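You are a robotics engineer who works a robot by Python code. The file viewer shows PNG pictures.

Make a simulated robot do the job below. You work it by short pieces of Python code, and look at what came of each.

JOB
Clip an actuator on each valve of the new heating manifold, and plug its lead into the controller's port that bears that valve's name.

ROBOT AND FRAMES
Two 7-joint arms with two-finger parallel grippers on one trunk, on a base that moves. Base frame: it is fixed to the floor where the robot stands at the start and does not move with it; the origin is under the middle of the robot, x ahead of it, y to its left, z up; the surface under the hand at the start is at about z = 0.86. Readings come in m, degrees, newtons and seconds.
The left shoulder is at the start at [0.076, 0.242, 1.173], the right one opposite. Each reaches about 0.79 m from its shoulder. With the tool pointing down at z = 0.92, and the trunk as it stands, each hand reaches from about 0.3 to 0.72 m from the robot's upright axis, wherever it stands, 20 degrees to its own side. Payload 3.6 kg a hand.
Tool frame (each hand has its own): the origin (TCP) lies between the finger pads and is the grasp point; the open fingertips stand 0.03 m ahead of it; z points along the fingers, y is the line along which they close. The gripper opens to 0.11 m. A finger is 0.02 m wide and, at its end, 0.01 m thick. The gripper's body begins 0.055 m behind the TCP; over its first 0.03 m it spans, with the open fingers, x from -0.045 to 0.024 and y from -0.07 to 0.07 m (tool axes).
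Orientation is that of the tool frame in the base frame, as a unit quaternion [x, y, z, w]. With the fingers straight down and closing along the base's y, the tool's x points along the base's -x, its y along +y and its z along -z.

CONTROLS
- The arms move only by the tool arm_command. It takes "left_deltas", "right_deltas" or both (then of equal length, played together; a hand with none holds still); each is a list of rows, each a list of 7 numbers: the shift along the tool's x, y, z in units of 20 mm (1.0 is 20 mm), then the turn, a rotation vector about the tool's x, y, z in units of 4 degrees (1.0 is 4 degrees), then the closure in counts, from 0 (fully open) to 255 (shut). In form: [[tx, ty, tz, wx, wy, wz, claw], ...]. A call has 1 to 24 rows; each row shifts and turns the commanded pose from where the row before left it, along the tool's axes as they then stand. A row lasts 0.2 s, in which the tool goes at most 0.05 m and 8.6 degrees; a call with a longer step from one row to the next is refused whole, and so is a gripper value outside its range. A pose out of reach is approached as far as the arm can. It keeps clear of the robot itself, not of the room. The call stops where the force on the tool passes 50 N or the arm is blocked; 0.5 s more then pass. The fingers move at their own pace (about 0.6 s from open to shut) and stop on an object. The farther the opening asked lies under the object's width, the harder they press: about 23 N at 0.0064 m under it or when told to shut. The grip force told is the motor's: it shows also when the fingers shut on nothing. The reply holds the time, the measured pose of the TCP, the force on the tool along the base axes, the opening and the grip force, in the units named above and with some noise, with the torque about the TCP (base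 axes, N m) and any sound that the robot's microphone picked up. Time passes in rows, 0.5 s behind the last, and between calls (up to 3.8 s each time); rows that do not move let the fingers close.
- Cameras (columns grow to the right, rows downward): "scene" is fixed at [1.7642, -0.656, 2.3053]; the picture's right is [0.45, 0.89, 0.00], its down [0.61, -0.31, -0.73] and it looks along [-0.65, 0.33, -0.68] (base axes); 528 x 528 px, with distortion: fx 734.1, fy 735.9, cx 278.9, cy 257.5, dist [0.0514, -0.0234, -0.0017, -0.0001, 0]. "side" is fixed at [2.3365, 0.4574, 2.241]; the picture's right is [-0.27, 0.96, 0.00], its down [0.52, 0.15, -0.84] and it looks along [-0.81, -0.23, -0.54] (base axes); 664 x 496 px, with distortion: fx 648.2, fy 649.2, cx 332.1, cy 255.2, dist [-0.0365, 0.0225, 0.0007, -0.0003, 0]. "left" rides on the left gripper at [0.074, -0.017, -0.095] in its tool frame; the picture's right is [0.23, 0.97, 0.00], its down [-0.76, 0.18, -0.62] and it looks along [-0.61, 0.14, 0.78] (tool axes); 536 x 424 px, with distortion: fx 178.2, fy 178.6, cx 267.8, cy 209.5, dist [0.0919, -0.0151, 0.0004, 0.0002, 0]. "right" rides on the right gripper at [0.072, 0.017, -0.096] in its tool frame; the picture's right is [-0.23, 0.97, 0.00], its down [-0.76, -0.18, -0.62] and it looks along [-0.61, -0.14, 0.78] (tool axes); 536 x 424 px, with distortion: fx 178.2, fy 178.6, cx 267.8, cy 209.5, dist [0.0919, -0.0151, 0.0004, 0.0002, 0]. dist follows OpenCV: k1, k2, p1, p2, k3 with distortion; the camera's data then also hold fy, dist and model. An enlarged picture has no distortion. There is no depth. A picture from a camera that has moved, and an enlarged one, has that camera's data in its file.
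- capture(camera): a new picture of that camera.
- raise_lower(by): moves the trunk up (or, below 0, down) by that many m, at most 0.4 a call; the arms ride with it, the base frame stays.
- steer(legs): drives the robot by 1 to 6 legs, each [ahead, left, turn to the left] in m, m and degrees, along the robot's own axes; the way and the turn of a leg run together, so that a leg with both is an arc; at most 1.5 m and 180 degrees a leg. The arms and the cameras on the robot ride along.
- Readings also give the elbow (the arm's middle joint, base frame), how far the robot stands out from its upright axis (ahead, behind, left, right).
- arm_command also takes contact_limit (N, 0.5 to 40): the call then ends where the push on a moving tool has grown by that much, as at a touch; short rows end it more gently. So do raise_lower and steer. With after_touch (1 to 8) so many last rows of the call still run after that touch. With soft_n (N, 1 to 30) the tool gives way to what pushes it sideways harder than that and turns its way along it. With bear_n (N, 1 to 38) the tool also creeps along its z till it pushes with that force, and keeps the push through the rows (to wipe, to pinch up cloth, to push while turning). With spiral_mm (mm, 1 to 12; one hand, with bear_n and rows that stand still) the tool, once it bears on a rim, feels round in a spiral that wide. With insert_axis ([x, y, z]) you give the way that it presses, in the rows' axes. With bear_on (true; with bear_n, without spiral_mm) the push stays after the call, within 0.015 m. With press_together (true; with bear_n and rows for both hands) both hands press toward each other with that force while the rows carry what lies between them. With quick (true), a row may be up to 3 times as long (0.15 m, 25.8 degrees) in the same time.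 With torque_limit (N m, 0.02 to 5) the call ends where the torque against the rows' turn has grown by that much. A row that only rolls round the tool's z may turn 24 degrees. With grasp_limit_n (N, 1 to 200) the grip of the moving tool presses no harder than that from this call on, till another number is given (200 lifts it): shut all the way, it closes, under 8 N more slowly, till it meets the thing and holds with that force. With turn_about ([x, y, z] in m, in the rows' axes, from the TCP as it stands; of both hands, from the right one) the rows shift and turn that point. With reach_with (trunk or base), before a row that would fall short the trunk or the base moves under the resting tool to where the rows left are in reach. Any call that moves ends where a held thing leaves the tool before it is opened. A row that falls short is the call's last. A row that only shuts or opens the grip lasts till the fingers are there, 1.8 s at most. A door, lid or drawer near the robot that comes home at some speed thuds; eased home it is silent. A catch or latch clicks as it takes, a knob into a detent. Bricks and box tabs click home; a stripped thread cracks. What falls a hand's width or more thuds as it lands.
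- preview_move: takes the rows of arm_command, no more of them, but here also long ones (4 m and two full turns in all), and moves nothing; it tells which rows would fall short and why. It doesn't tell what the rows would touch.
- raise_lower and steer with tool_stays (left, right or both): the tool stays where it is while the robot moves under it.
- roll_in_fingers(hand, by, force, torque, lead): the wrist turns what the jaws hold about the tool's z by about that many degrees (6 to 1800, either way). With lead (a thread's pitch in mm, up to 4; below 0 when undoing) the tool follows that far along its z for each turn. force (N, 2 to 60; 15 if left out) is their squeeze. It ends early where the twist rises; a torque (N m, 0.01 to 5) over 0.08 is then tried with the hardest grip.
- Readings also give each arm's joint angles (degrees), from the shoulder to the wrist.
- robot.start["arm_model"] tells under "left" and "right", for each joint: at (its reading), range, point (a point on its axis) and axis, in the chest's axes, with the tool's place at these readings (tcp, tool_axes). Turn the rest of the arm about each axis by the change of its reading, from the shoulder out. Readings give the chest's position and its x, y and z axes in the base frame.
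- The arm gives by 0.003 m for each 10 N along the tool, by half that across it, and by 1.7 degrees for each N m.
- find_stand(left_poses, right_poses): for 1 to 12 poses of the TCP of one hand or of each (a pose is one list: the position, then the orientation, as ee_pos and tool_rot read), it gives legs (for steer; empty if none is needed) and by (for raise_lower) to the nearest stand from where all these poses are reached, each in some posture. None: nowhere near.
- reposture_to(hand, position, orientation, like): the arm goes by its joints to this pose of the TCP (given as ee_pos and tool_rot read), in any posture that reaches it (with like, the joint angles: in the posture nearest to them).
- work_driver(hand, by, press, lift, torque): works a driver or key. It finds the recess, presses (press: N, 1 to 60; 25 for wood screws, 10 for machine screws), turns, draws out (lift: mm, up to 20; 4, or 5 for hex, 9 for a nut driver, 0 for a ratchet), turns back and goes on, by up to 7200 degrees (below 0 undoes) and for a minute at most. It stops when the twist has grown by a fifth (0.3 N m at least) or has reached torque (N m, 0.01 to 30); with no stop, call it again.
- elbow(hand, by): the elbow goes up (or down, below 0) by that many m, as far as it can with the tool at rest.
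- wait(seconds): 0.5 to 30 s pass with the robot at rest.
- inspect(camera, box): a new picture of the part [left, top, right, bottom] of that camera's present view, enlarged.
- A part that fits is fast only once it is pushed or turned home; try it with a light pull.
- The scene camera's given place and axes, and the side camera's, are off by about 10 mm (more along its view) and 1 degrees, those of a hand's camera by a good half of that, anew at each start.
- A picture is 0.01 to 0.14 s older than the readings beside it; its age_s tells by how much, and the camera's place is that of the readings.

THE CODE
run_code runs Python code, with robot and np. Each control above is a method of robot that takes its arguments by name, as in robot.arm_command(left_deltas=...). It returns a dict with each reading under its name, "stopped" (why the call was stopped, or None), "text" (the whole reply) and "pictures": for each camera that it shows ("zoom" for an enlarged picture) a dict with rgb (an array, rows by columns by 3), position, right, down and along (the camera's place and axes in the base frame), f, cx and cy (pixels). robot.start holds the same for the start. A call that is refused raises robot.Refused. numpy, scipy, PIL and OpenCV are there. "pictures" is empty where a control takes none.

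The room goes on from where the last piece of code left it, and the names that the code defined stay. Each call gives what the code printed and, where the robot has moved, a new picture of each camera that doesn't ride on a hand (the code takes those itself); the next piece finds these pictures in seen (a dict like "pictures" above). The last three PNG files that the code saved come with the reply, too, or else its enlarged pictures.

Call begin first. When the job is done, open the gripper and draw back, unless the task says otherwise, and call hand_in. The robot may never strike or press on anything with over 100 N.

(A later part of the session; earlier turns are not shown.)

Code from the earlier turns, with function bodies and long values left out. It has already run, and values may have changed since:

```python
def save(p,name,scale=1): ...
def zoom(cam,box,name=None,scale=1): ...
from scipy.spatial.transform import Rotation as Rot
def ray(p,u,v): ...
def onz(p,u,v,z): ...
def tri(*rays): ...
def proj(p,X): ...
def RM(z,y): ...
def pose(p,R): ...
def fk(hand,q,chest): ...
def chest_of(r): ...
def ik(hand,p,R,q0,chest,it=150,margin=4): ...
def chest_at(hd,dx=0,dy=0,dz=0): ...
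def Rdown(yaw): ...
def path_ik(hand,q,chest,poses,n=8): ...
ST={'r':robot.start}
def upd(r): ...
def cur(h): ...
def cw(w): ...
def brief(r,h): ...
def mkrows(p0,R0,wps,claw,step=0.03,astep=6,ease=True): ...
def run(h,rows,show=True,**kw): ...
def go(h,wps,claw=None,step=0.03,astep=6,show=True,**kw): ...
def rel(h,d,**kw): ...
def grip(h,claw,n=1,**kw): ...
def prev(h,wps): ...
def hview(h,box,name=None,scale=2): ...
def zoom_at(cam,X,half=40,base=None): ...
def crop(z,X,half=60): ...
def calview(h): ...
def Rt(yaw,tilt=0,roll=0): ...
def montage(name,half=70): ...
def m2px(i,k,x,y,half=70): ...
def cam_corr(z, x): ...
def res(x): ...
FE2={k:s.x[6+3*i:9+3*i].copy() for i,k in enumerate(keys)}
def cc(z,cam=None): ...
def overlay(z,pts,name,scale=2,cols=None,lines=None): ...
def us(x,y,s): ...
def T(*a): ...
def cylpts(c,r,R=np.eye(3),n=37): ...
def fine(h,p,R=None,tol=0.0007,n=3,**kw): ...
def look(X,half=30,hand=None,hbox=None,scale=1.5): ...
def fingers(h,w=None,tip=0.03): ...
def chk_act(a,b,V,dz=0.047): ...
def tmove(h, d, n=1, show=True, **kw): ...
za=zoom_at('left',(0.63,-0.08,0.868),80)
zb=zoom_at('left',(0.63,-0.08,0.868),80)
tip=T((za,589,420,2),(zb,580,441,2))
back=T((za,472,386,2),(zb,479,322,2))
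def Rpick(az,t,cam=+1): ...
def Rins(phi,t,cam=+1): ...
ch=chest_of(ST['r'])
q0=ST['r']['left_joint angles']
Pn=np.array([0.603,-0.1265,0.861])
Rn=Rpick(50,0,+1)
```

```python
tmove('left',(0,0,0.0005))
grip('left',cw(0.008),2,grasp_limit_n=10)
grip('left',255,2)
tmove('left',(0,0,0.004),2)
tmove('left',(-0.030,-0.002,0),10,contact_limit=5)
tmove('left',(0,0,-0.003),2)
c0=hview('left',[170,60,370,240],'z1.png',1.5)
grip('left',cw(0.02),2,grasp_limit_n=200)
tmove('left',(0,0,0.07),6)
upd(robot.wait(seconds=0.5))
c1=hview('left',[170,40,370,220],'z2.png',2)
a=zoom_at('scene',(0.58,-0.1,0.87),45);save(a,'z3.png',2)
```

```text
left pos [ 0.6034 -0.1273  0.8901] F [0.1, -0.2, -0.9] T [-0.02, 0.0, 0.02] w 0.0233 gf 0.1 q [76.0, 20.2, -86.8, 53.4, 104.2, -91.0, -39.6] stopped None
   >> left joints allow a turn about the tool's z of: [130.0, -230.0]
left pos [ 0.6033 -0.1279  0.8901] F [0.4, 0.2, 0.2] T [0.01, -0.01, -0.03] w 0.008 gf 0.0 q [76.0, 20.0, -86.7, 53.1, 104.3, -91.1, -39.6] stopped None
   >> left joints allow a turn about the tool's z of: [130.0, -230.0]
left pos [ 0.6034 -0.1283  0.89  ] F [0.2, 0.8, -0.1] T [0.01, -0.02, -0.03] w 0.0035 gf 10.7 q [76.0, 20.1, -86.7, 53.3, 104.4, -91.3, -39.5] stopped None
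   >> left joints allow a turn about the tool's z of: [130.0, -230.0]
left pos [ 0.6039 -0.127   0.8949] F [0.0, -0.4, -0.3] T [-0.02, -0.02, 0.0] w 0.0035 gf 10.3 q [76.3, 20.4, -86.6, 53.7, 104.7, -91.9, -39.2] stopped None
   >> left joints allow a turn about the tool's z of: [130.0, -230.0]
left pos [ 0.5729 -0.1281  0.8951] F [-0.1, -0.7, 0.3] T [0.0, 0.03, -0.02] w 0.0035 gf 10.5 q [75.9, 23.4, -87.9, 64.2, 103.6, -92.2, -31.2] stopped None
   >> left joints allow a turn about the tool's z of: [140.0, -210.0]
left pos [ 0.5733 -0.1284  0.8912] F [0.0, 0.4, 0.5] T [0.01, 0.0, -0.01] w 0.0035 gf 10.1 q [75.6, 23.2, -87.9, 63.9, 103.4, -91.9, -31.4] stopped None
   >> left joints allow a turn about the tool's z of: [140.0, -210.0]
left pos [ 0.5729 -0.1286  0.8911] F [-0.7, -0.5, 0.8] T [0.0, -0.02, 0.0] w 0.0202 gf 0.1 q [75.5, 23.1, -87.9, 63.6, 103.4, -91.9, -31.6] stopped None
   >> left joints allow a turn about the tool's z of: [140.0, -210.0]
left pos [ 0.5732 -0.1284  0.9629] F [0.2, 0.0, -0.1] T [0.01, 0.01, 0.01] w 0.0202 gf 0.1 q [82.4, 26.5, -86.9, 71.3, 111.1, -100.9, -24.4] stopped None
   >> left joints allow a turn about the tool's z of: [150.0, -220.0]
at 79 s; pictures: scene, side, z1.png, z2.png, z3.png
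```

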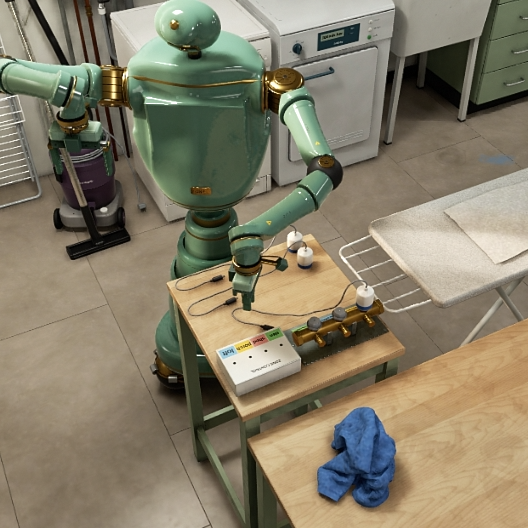

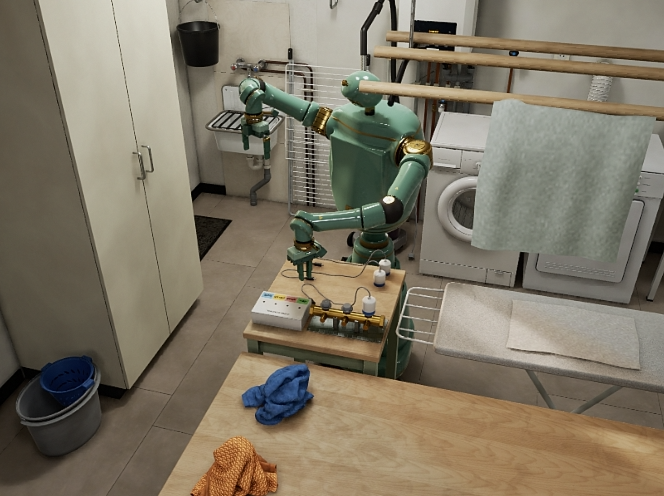

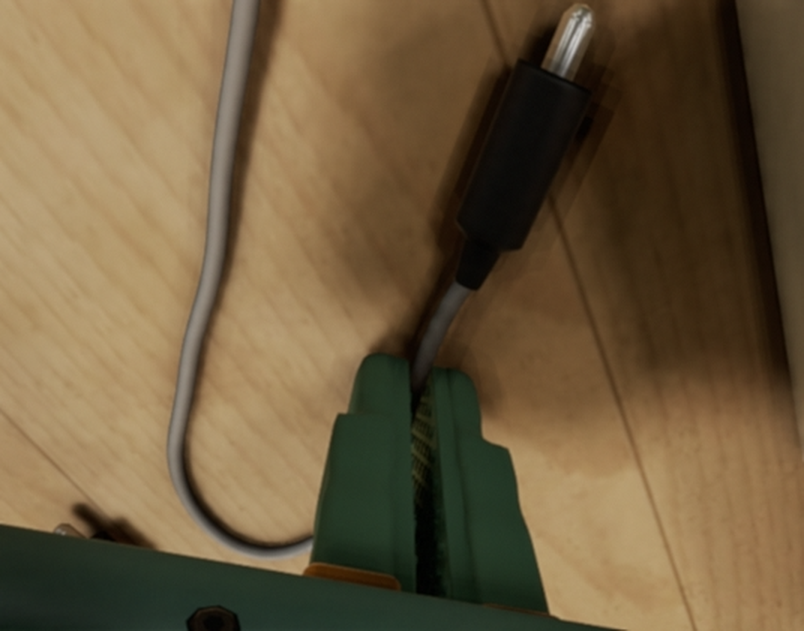

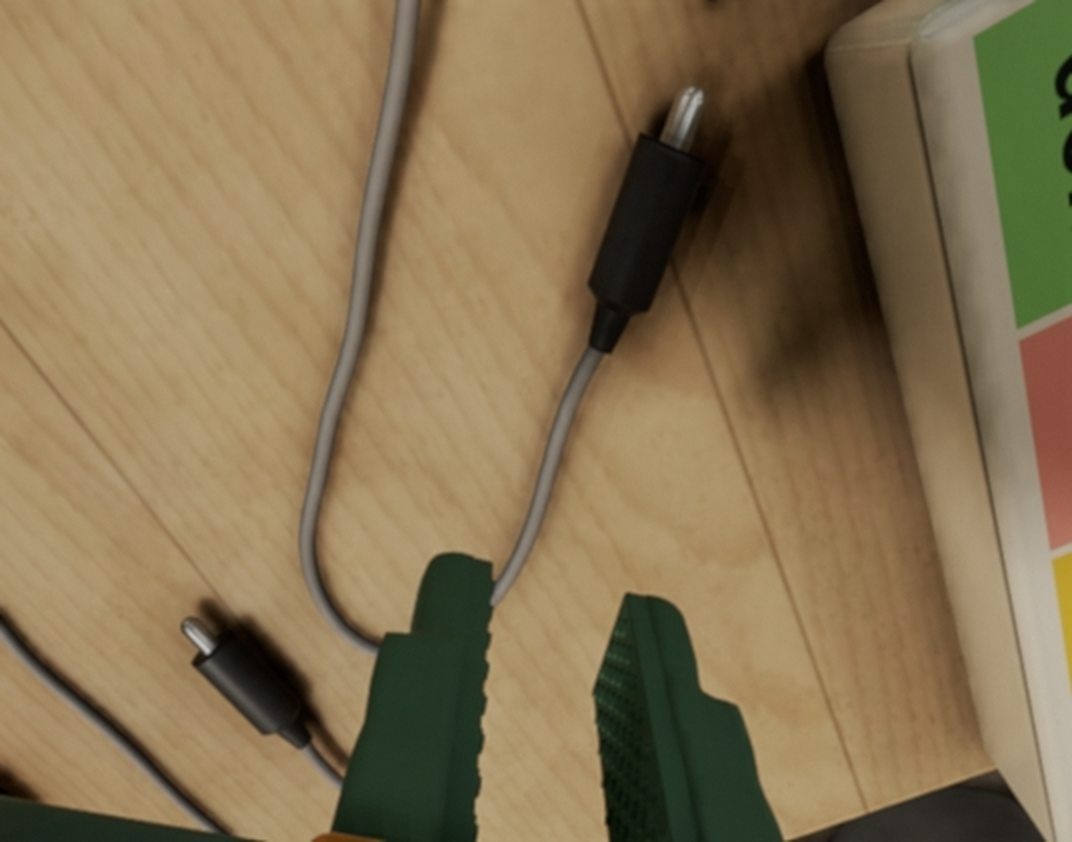

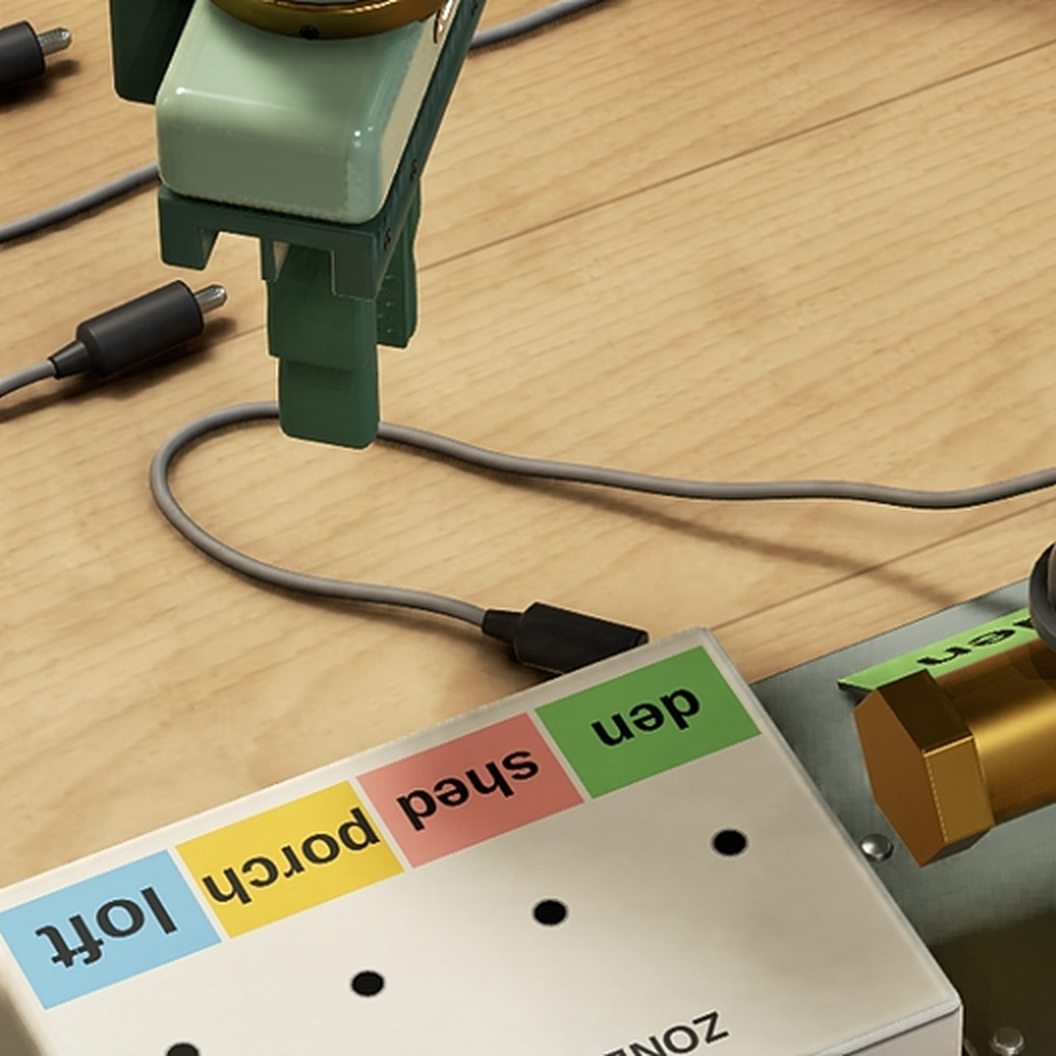

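```python
PZ=0.8668
pp=[onz(cc(c1),*us(x,y,2),PZ) for x,y in[(693,87),(671,147),(619,300),(600,348)]]
print(pp); print('back tri',T((c1,600,348,2),(a,484,622,2)))
print('dia',np.linalg.norm(onz(cc(c1),*us(617,205,2),PZ)-onz(cc(c1),*us(677,232,2),PZ)), 'pin',np.linalg.norm(onz(cc(c1),*us(668,115,2),PZ)-onz(cc(c1),*us(697,126,2),PZ)))
ax=pp[0]-pp[3]; print(np.linalg.norm(ax),np.degrees(np.arctan2(ax[1],ax[0]))); ax/=np.linalg.norm(ax)
def plug_lines(tip,ax,r=0.0065):
    u=np.cross(ax,[0.3,0.1,1]);u/=np.linalg.norm(u);v=np.cross(ax,u);R=np.stack([u,v,ax],1)
    return [cylpts(tip-ax*0.0095,r,R),cylpts(tip-ax*0.0355,r,R),np.array([tip,tip-ax*0.045])]
overlay(c1,[],'z1.png',2,lines=[(proj(cc(c1),L),'red') for L in plug_lines(pp[0],ax)])
```

```text
[array([ 0.6279, -0.0782,  0.8668]), array([ 0.6211, -0.0845,  0.8668]), array([ 0.6023, -0.1031,  0.8668]), array([ 0.5952, -0.1095,  0.8668])]
back tri (array([ 0.5949, -0.11  ,  0.8662]), [0.0005, 0.0005])
dia 0.01276990460074758 pin 0.005710365734183169
0.04525805399120069 43.707028458138005
at 79 s; pictures: z1.png
```

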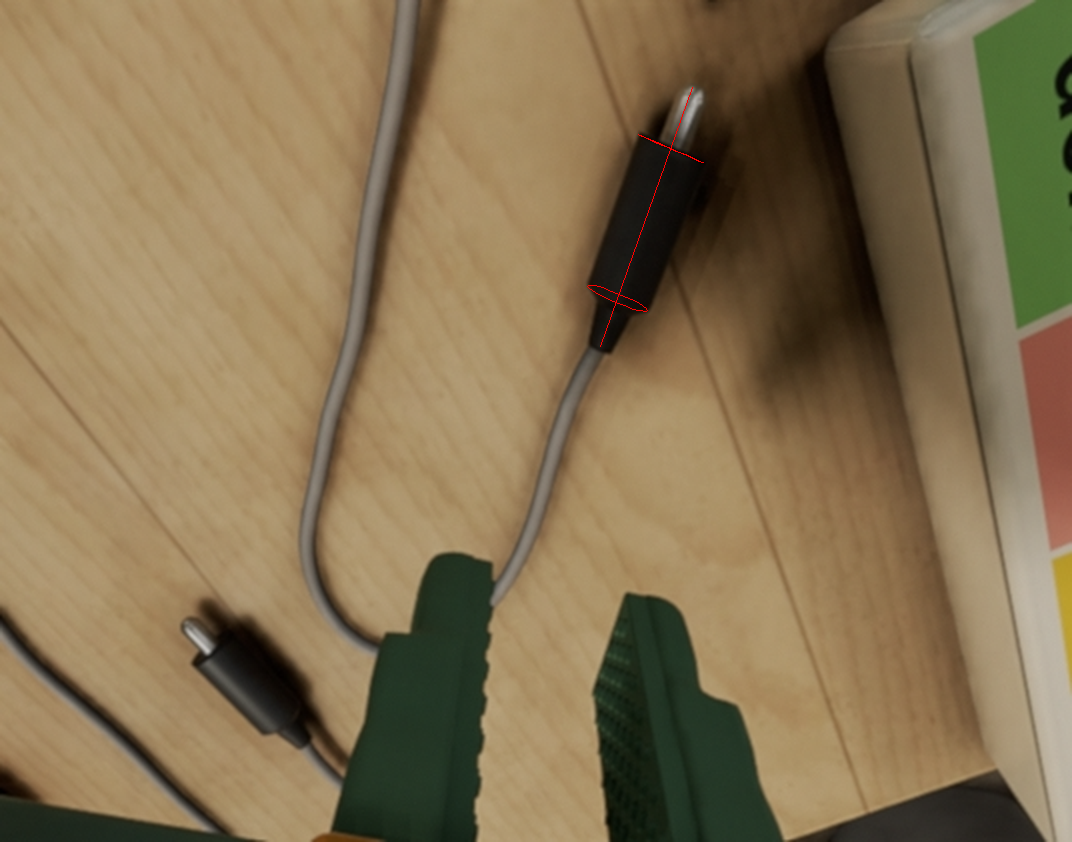

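```python
TT=25
def pick_pose(tip,ax,s=0.0316):
    az=np.degrees(np.arctan2(ax[1],ax[0])); R=Rpick(az,TT,+1)
    C=np.array(tip)-ax*s; C[2]=0.860
    return C-R@np.array([-0.01,0,0.03]),R
Pp,Rp=pick_pose(pp[0],ax); print(Pp)
prev('left',[(Pp+[0,0,0.06],Rp),(Pp,Rp)])
go('left',[(Pp+[0,0,0.06],Rp)],claw=cw(0.028),step=0.015)
fine('left',Pp+[0,0,0.02],Rp,step=0.012)
upd(robot.wait(seconds=0.5))
c2=hview('left',[190,80,350,220])
overlay(c2,[],'z1.png',2,lines=[(proj(cc(c2),L),'red') for L in plug_lines(pp[0],ax)]+[(proj(cc(c2),L),'cyan') for L in fingers('left')])
```

```text
[ 0.6025 -0.1025  0.8914]
every row is in reach
left pos [ 0.6021 -0.1033  0.9521] F [0.8, -0.4, -0.9] T [-0.02, -0.01, 0.01] w 0.0287 gf 0.1 q [84.8, 21.4, -97.3, 70.4, 99.1, -110.3, -18.1] stopped None
   >> left joints allow a turn about the tool's z of: [150.0, -190.0]
   err mm [-0.4 -0.8  0.7] deg [-0.17 -0.33 -0.12]
fine err [-1.9  0.4 -0.1]
at 83 s; pictures: scene, side, z1.png
```

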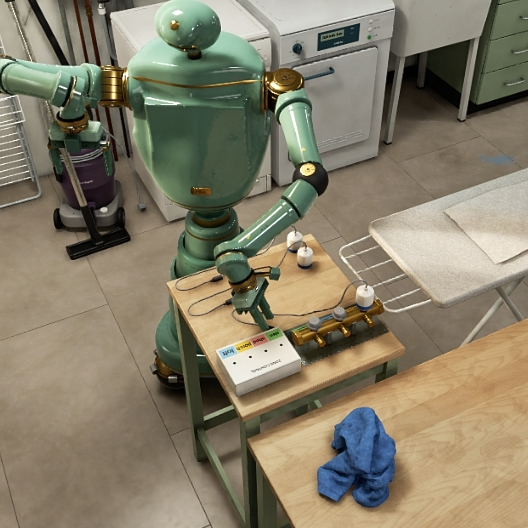

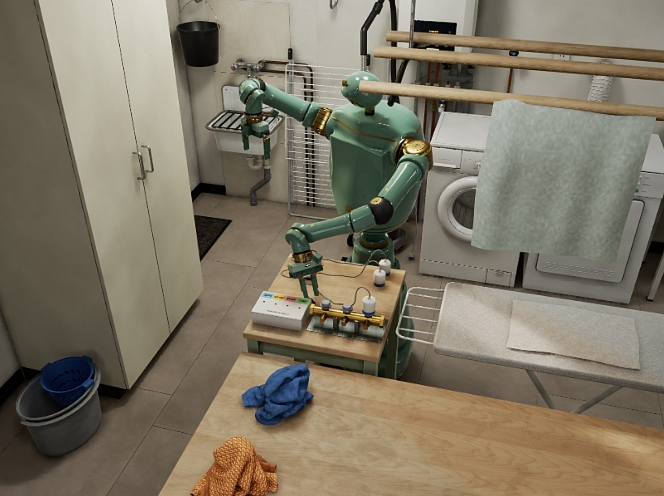

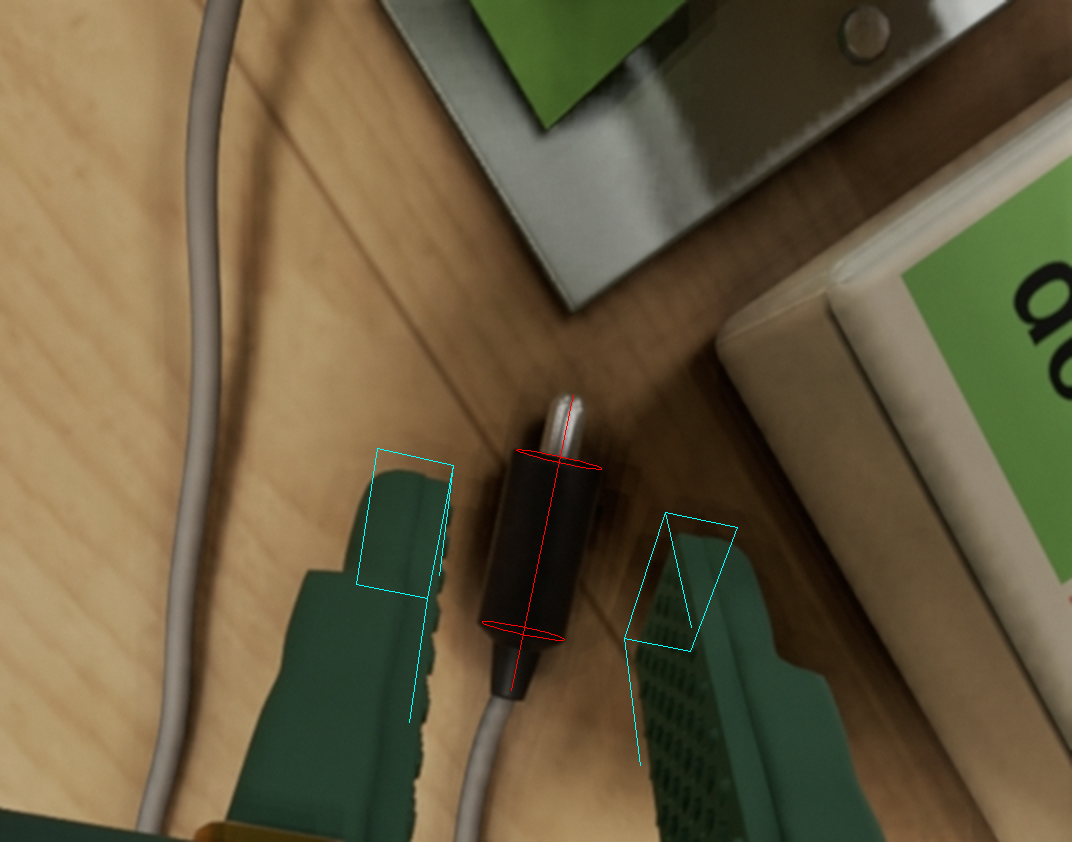

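```python
def meanpose(h,n=3):
    ps=[];qs=[]
    for i in range(n):
        r=upd(robot.wait(seconds=0.5)); ps.append(r[h+'_ee_pos']); qs.append(r[h+'_tool_rot'])
    p=np.mean(ps,0); q=Rot.from_quat(qs).mean()
    ST['r']=dict(r); ST['r'][h+'_ee_pos']=list(p); ST['r'][h+'_tool_rot']=list(q.as_quat())
    return p,q.as_matrix(),np.array(ps)
p,R,ps=meanpose('left'); print(ps, (p-Pp)*1000)
d=Pp-p; tmove('left',(d[0],d[1],-0.008),2)
r=tmove('left',(0,0,-0.016),14,contact_limit=3)
tmove('left',(0,0,0.0004))
grip('left',cw(0.016),2)
grip('left',255,2)
c3=hview('left',[190,80,350,220],'z1.png',2)
tmove('left',(0,0,0.03),5)
c4=hview('left',[190,80,350,220],'z2.png',2)
a=zoom_at('scene',cur('left')[0],30);save(a,'z3.png',1.6)
```

```text
[[ 0.6005 -0.1022  0.9114]
 [ 0.6005 -0.1022  0.9114]
 [ 0.6005 -0.1022  0.9114]] [-1.9522  0.3313 19.9846]
left pos [ 0.6038 -0.102   0.9028] F [0.3, 0.3, -1.0] T [-0.01, 0.0, 0.02] w 0.0287 gf 0.0 q [80.6, 18.9, -99.2, 64.4, 93.6, -103.0, -22.2] stopped None
   >> left joints allow a turn about the tool's z of: [150.0, -190.0]
left pos [ 0.6035 -0.1037  0.892 ] F [-1.3, 1.1, 2.1] T [0.05, 0.07, 0.02] w 0.0288 gf 0.4 q [79.3, 18.1, -99.3, 62.8, 92.2, -101.7, -22.9] stopped stopped in row 13 (left hand): the force on the tool changed by as much as was asked; the commanded pose now lies on the row's line, as far along as the tool got
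   >> left joints allow a turn about the tool's z of: [140.0, -190.0] | stopped in row 13 (left hand): the force on the tool changed by as much as was asked; the commanded pose now lies on the row's line, as far along as the tool got
left pos [ 0.603  -0.1036  0.8924] F [-0.4, 0.0, 0.0] T [-0.01, -0.03, -0.01] w 0.0284 gf 0.1 q [79.4, 18.2, -99.3, 63.2, 92.3, -101.8, -22.6] stopped None
   >> left joints allow a turn about the tool's z of: [140.0, -190.0]
left pos [ 0.6024 -0.1037  0.8925] F [0.4, 0.3, -0.8] T [-0.04, 0.03, -0.04] w 0.0157 gf 0.1 q [79.4, 18.2, -99.3, 63.1, 92.3, -101.8, -22.7] stopped None
   >> left joints allow a turn about the tool's z of: [140.0, -190.0]
left pos [ 0.6025 -0.1039  0.8929] F [-0.7, -0.4, -0.5] T [-0.02, 0.0, 0.01] w 0.0126 gf 23.2 q [79.4, 18.2, -99.3, 63.1, 92.3, -101.8, -22.6] stopped None
   >> left joints allow a turn about the tool's z of: [140.0, -190.0]
left pos [ 0.6025 -0.101   0.9208] F [0.5, 0.2, 0.1] T [-0.04, 0.03, 0.01] w 0.0126 gf 22.7 q [82.3, 20.0, -98.5, 67.0, 95.8, -106.1, -20.4] stopped None
   >> left joints allow a turn about the tool's z of: [150.0, -190.0]
at 92 s; pictures: scene, side, z1.png, z2.png, z3.png
```

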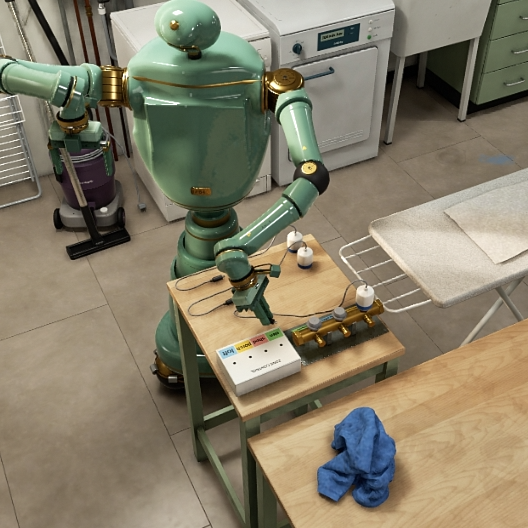

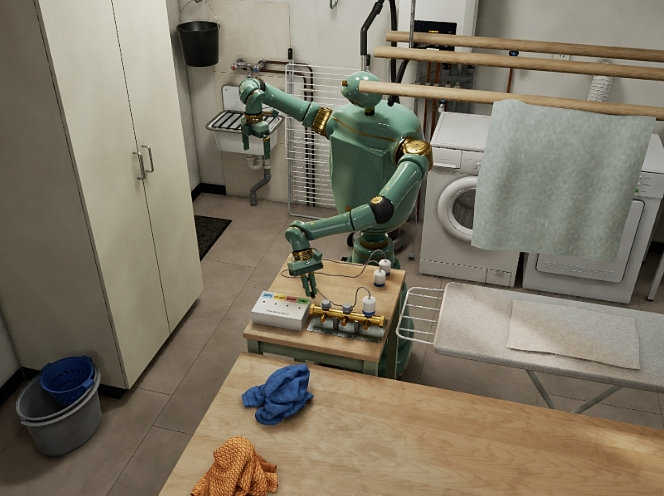

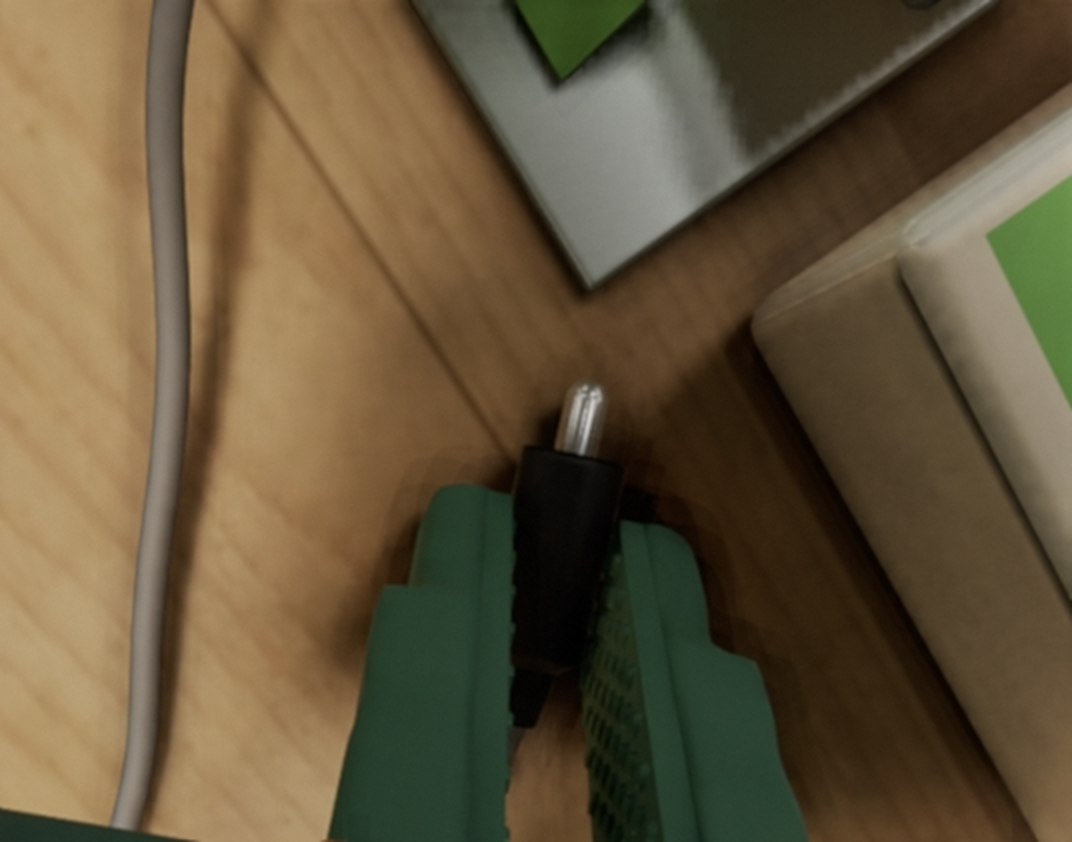

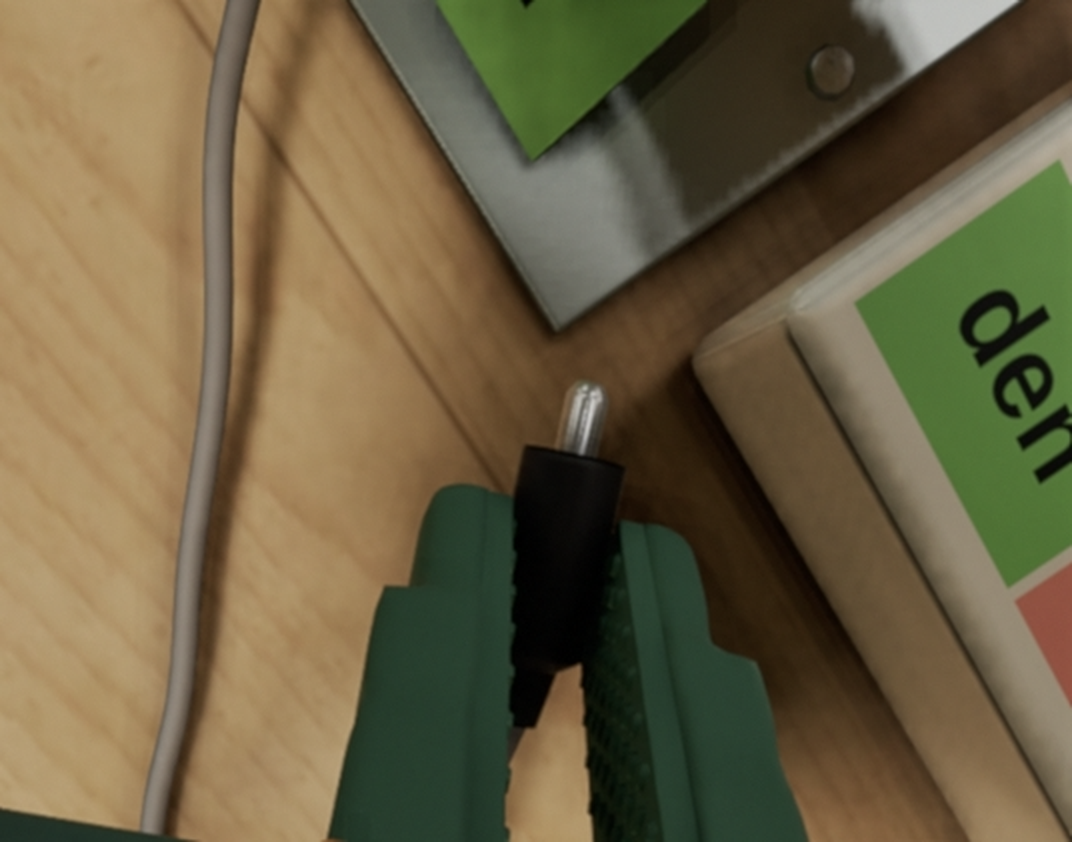

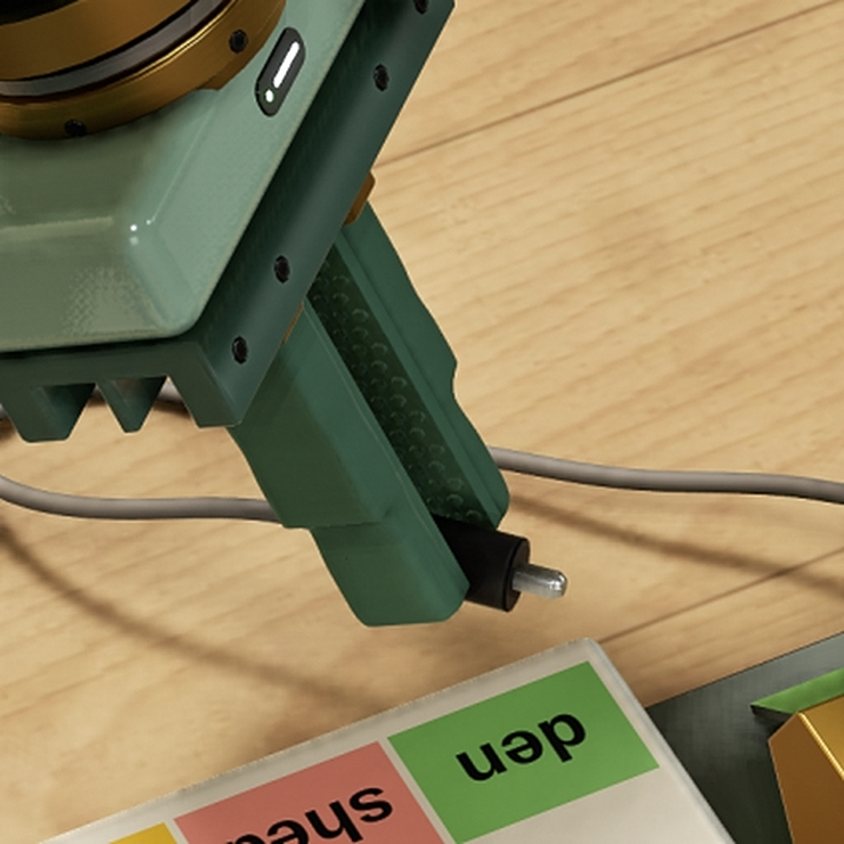

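```python
tipW=onz(cc(c3),*us(589,382,2),0.8665); backW=onz(cc(c3),*us(524,725,2),0.8665)
tipT=c3['tR'].T@(tipW-c3['tp']); backT=c3['tR'].T@(backW-c3['tp']); print(tipT,backT,np.linalg.norm(tipT-backT))
print('tri tip',c4['tR'].T@(T((c4,589,382,2),(a,567,584,1.6))[0]-c4['tp']))
axT=np.array([np.cos(np.radians(TT)),0,np.sin(np.radians(TT))]); print((tipT-backT)/np.linalg.norm(tipT-backT),axT)
tipT[1]=0
Ri=Rins(-35,TT,+1); Q=FE2['pporch']
Pi=Q-Ri@tipT; print(Pi)
Rm=Rp@Rot.from_rotvec(Rot.from_matrix(Rp.T@Ri).as_rotvec()*0.5).as_matrix()
w1=(np.array([0.60,-0.12,0.97]),Rp); w2=(np.array([0.63,-0.15,1.0]),Rm); w3=(Pi+[0,0,0.05],Ri)
prev('left',[w1,w2,w3,(Pi,Ri)])
for (q,e,el) in path_ik('left',ST['r']['left_joint angles'],chest_of(ST['r']),[w1,w2,w3,(Pi,Ri)],n=12): print('    ',q.round(0),round(e,4),el.round(2))
go('left',[w1,w2],step=0.012,astep=4)
a=zoom('scene',[190,220,400,400],'z1.png',1.8); b=zoom('side',[250,220,410,345],'z2.png',1.5)
```

```text
[ 0.0221 -0.0014  0.0396] [-0.0197 -0.0004  0.0199] 0.04613082873929889
tri tip [0.0222 0.0014 0.0359]
[ 0.9043 -0.0209  0.4264] [0.9063 0.     0.4226]
[ 0.6879 -0.1777  0.9472]
every row is in reach
     [  87.   19.  -97.   68.  103. -112.  -18.] 0.0 [0.46 0.1  1.21]
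     [ 82.  35. -85.  84.  80. -75.  16.] 0.0 [0.47 0.19 1.19]
     [ 59.  31. -65.  81.  19. -51.  76.] 0.0 [0.44 0.19 1.1 ]
     [ 55.  29. -65.  74.  10. -44.  78.] 0.0001 [0.43 0.18 1.08]
left pos [ 0.6316 -0.1519  1.0013] F [0.7, 0.5, -0.7] T [0.0, 0.0, 0.0] w 0.0126 gf 23.2 q [81.5, 34.5, -84.5, 83.1, 80.5, -75.0, 14.9] stopped None
   >> left joints allow a turn about the tool's z of: [190.0, -160.0]
   err mm [ 1.6 -1.9  1.3] deg [-0.28  0.4  -0.02]
at 97 s; pictures: scene, side, z1.png, z2.png
```

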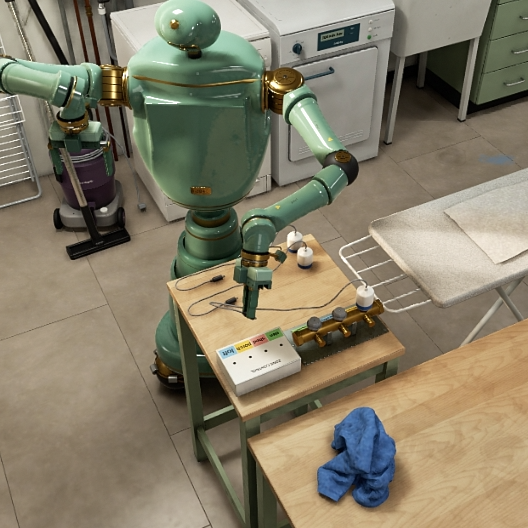

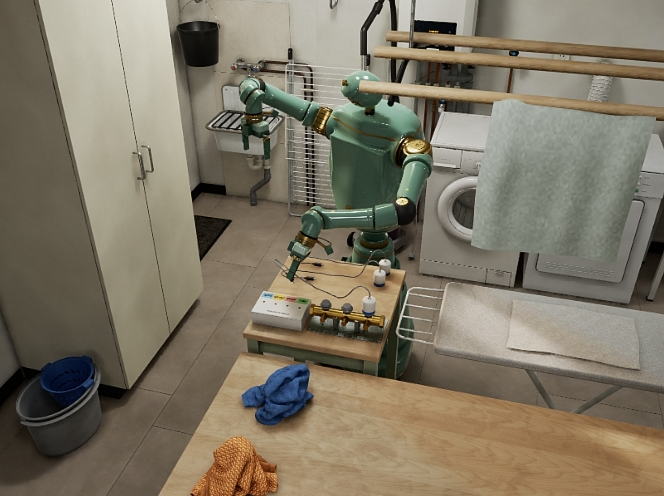

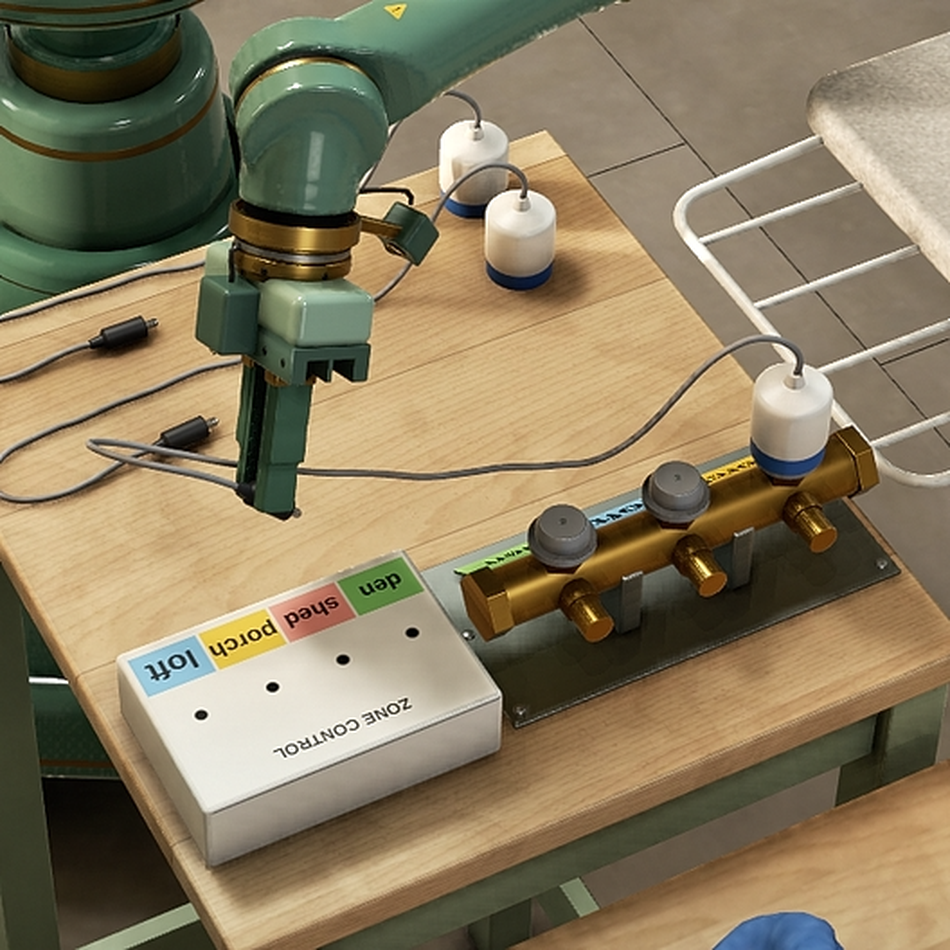

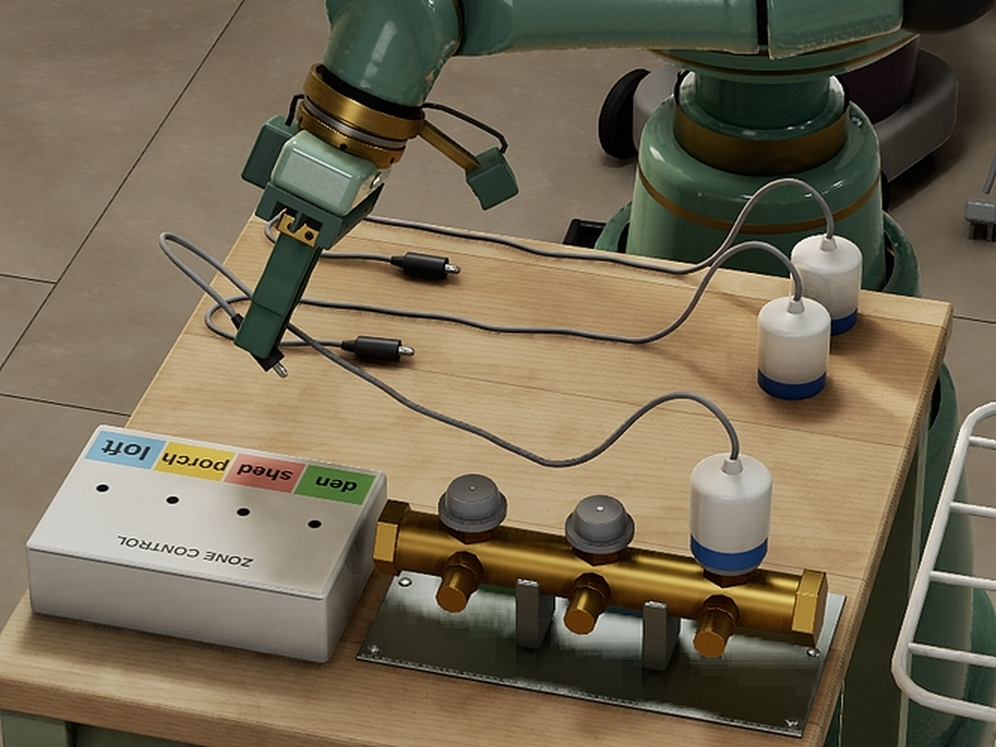

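```python
go('left',[w3],step=0.012,astep=4)
a=zoom('scene',[190,220,400,400],'z1.png',1.8); b=zoom('side',[250,220,410,345],'z2.png',1.5)
c5=hview('left',[190,80,350,220],'z3.png',2)
```

```text
left pos [ 0.6888 -0.1777  0.9971] F [-1.2, 1.2, 0.2] T [0.0, 0.06, -0.02] w 0.0126 gf 23.4 q [58.8, 31.2, -64.5, 81.4, 18.9, -51.5, 75.9] stopped None
   >> left joints allow a turn about the tool's z of: [320.0, -180.0]
   err mm [ 0.9 -0.  -0.1] deg [ 0.21 -0.25  0.13]
at 100 s; pictures: scene, side, z1.png, z2.png, z3.png
```

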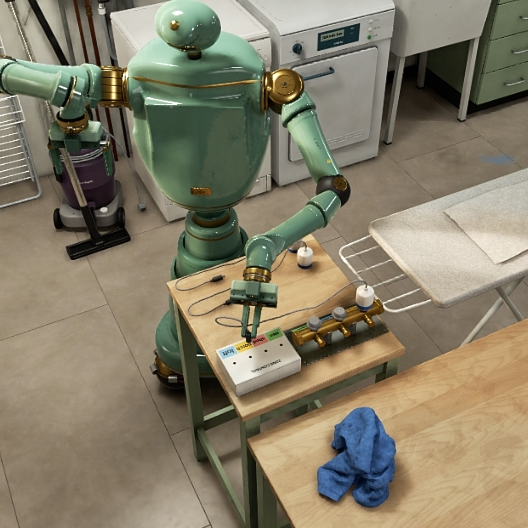

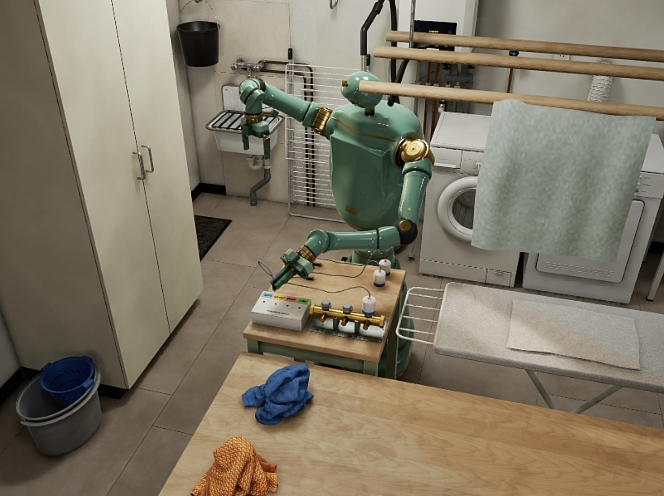

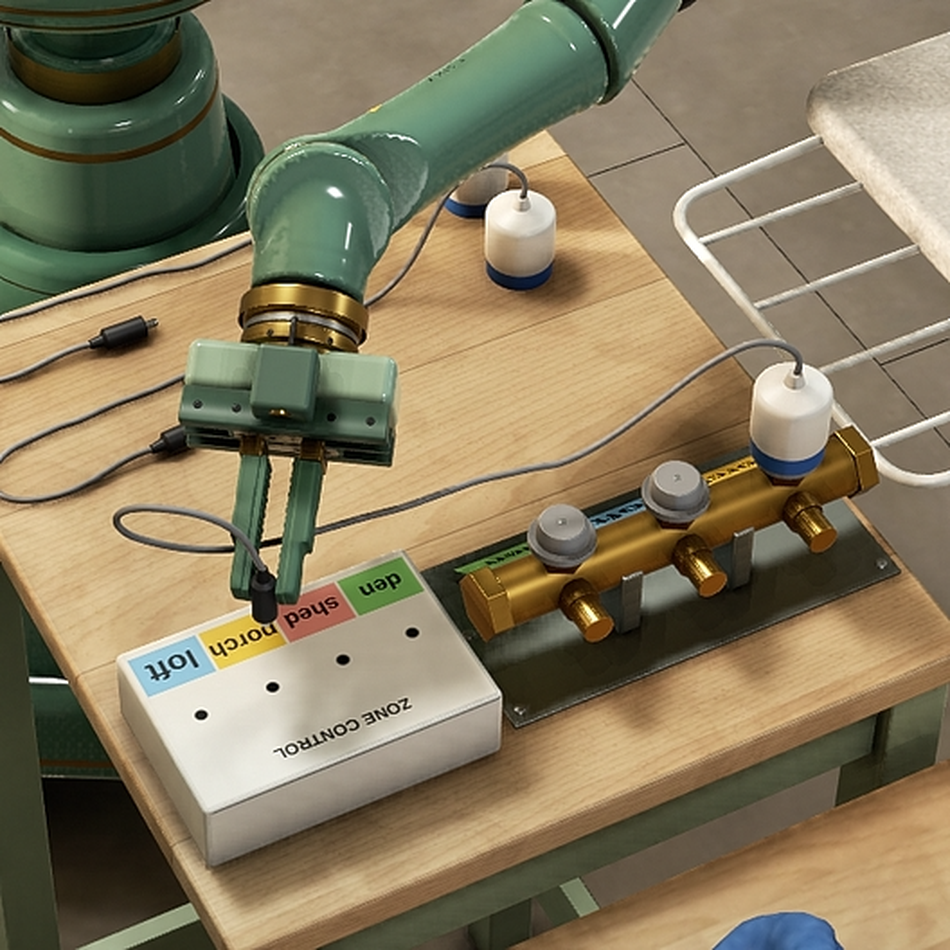

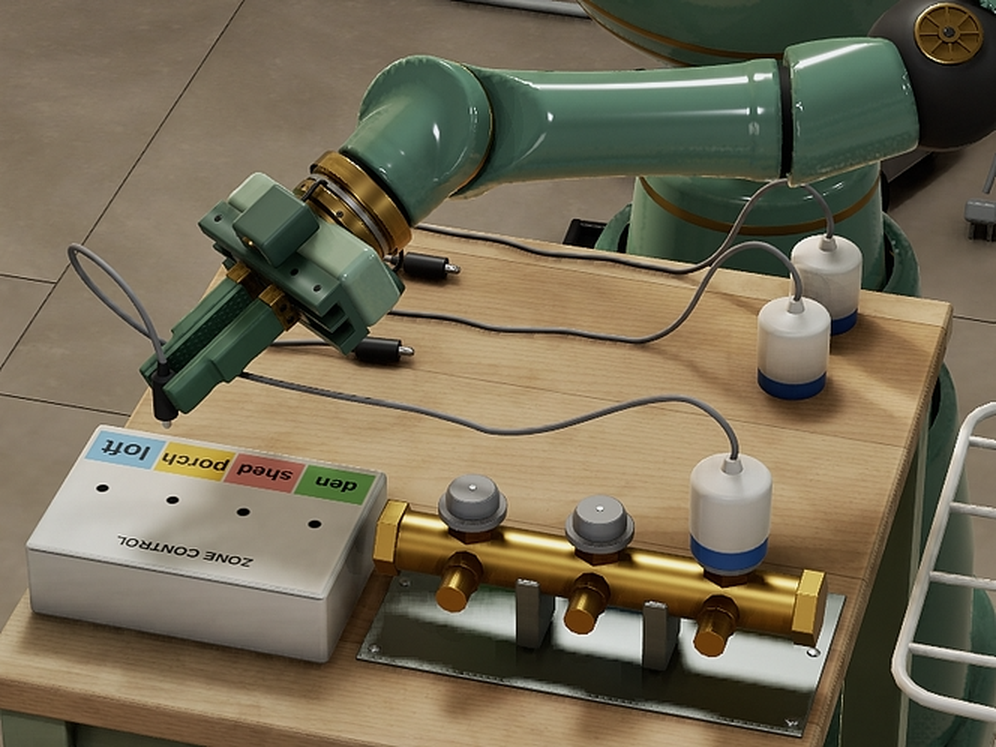

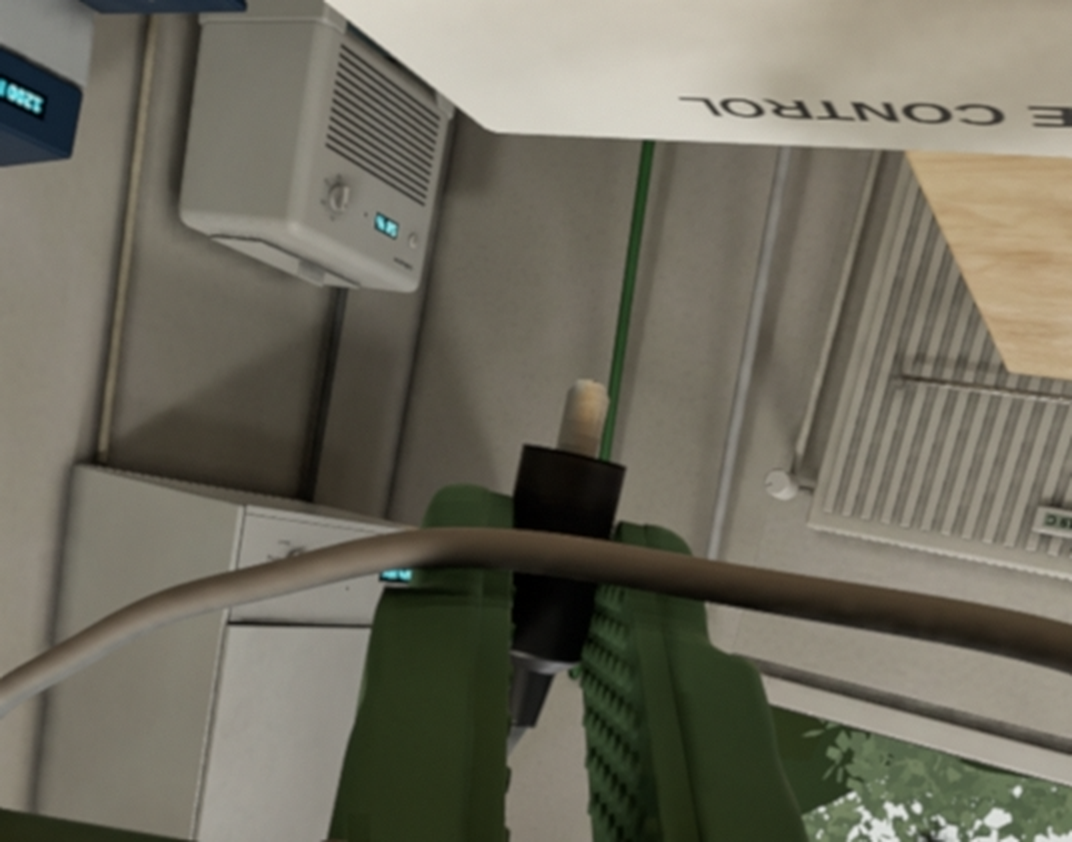

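```python
p,R=cur('left'); d=Pi+[0,0,0.006]-p
r=tmove('left',d,10,contact_limit=5)
def look_plug(Q):
    a=zoom_at('scene',Q+[0,0,0.015],14); b=zoom_at('side',Q+[0,0,0.015],14); c=hview('left',[235,80,325,170])
    p,R=cur('left'); tip=p+R@tipT; axw=R@axT
    print('tip-Q mm',((tip-Q)*1000).round(1),'axis',axw)
    for z,n in((a,'z1.png'),(b,'z2.png'),(c,'z3.png')):
        overlay(z,[],n,1.6,lines=[(proj(cc(z),L),'red') for L in plug_lines(tip,axw)]+[(proj(cc(z),cylpts(Q,0.003)),'lime')])
    return a,b,c
a,b,c=look_plug(Q)
```

```text
left pos [ 0.6857 -0.1771  0.953 ] F [-0.2, 0.0, -0.5] T [0.01, -0.01, -0.02] w 0.0126 gf 23.2 q [54.8, 28.7, -64.1, 75.9, 11.0, -45.7, 77.5] stopped None
   >> left joints allow a turn about the tool's z of: [320.0, -180.0]
tip-Q mm [-2.   0.7  5.9] axis [ 0.0069  0.0028 -1.    ]
at 103 s; pictures: scene, side, z1.png, z2.png, z3.png
```

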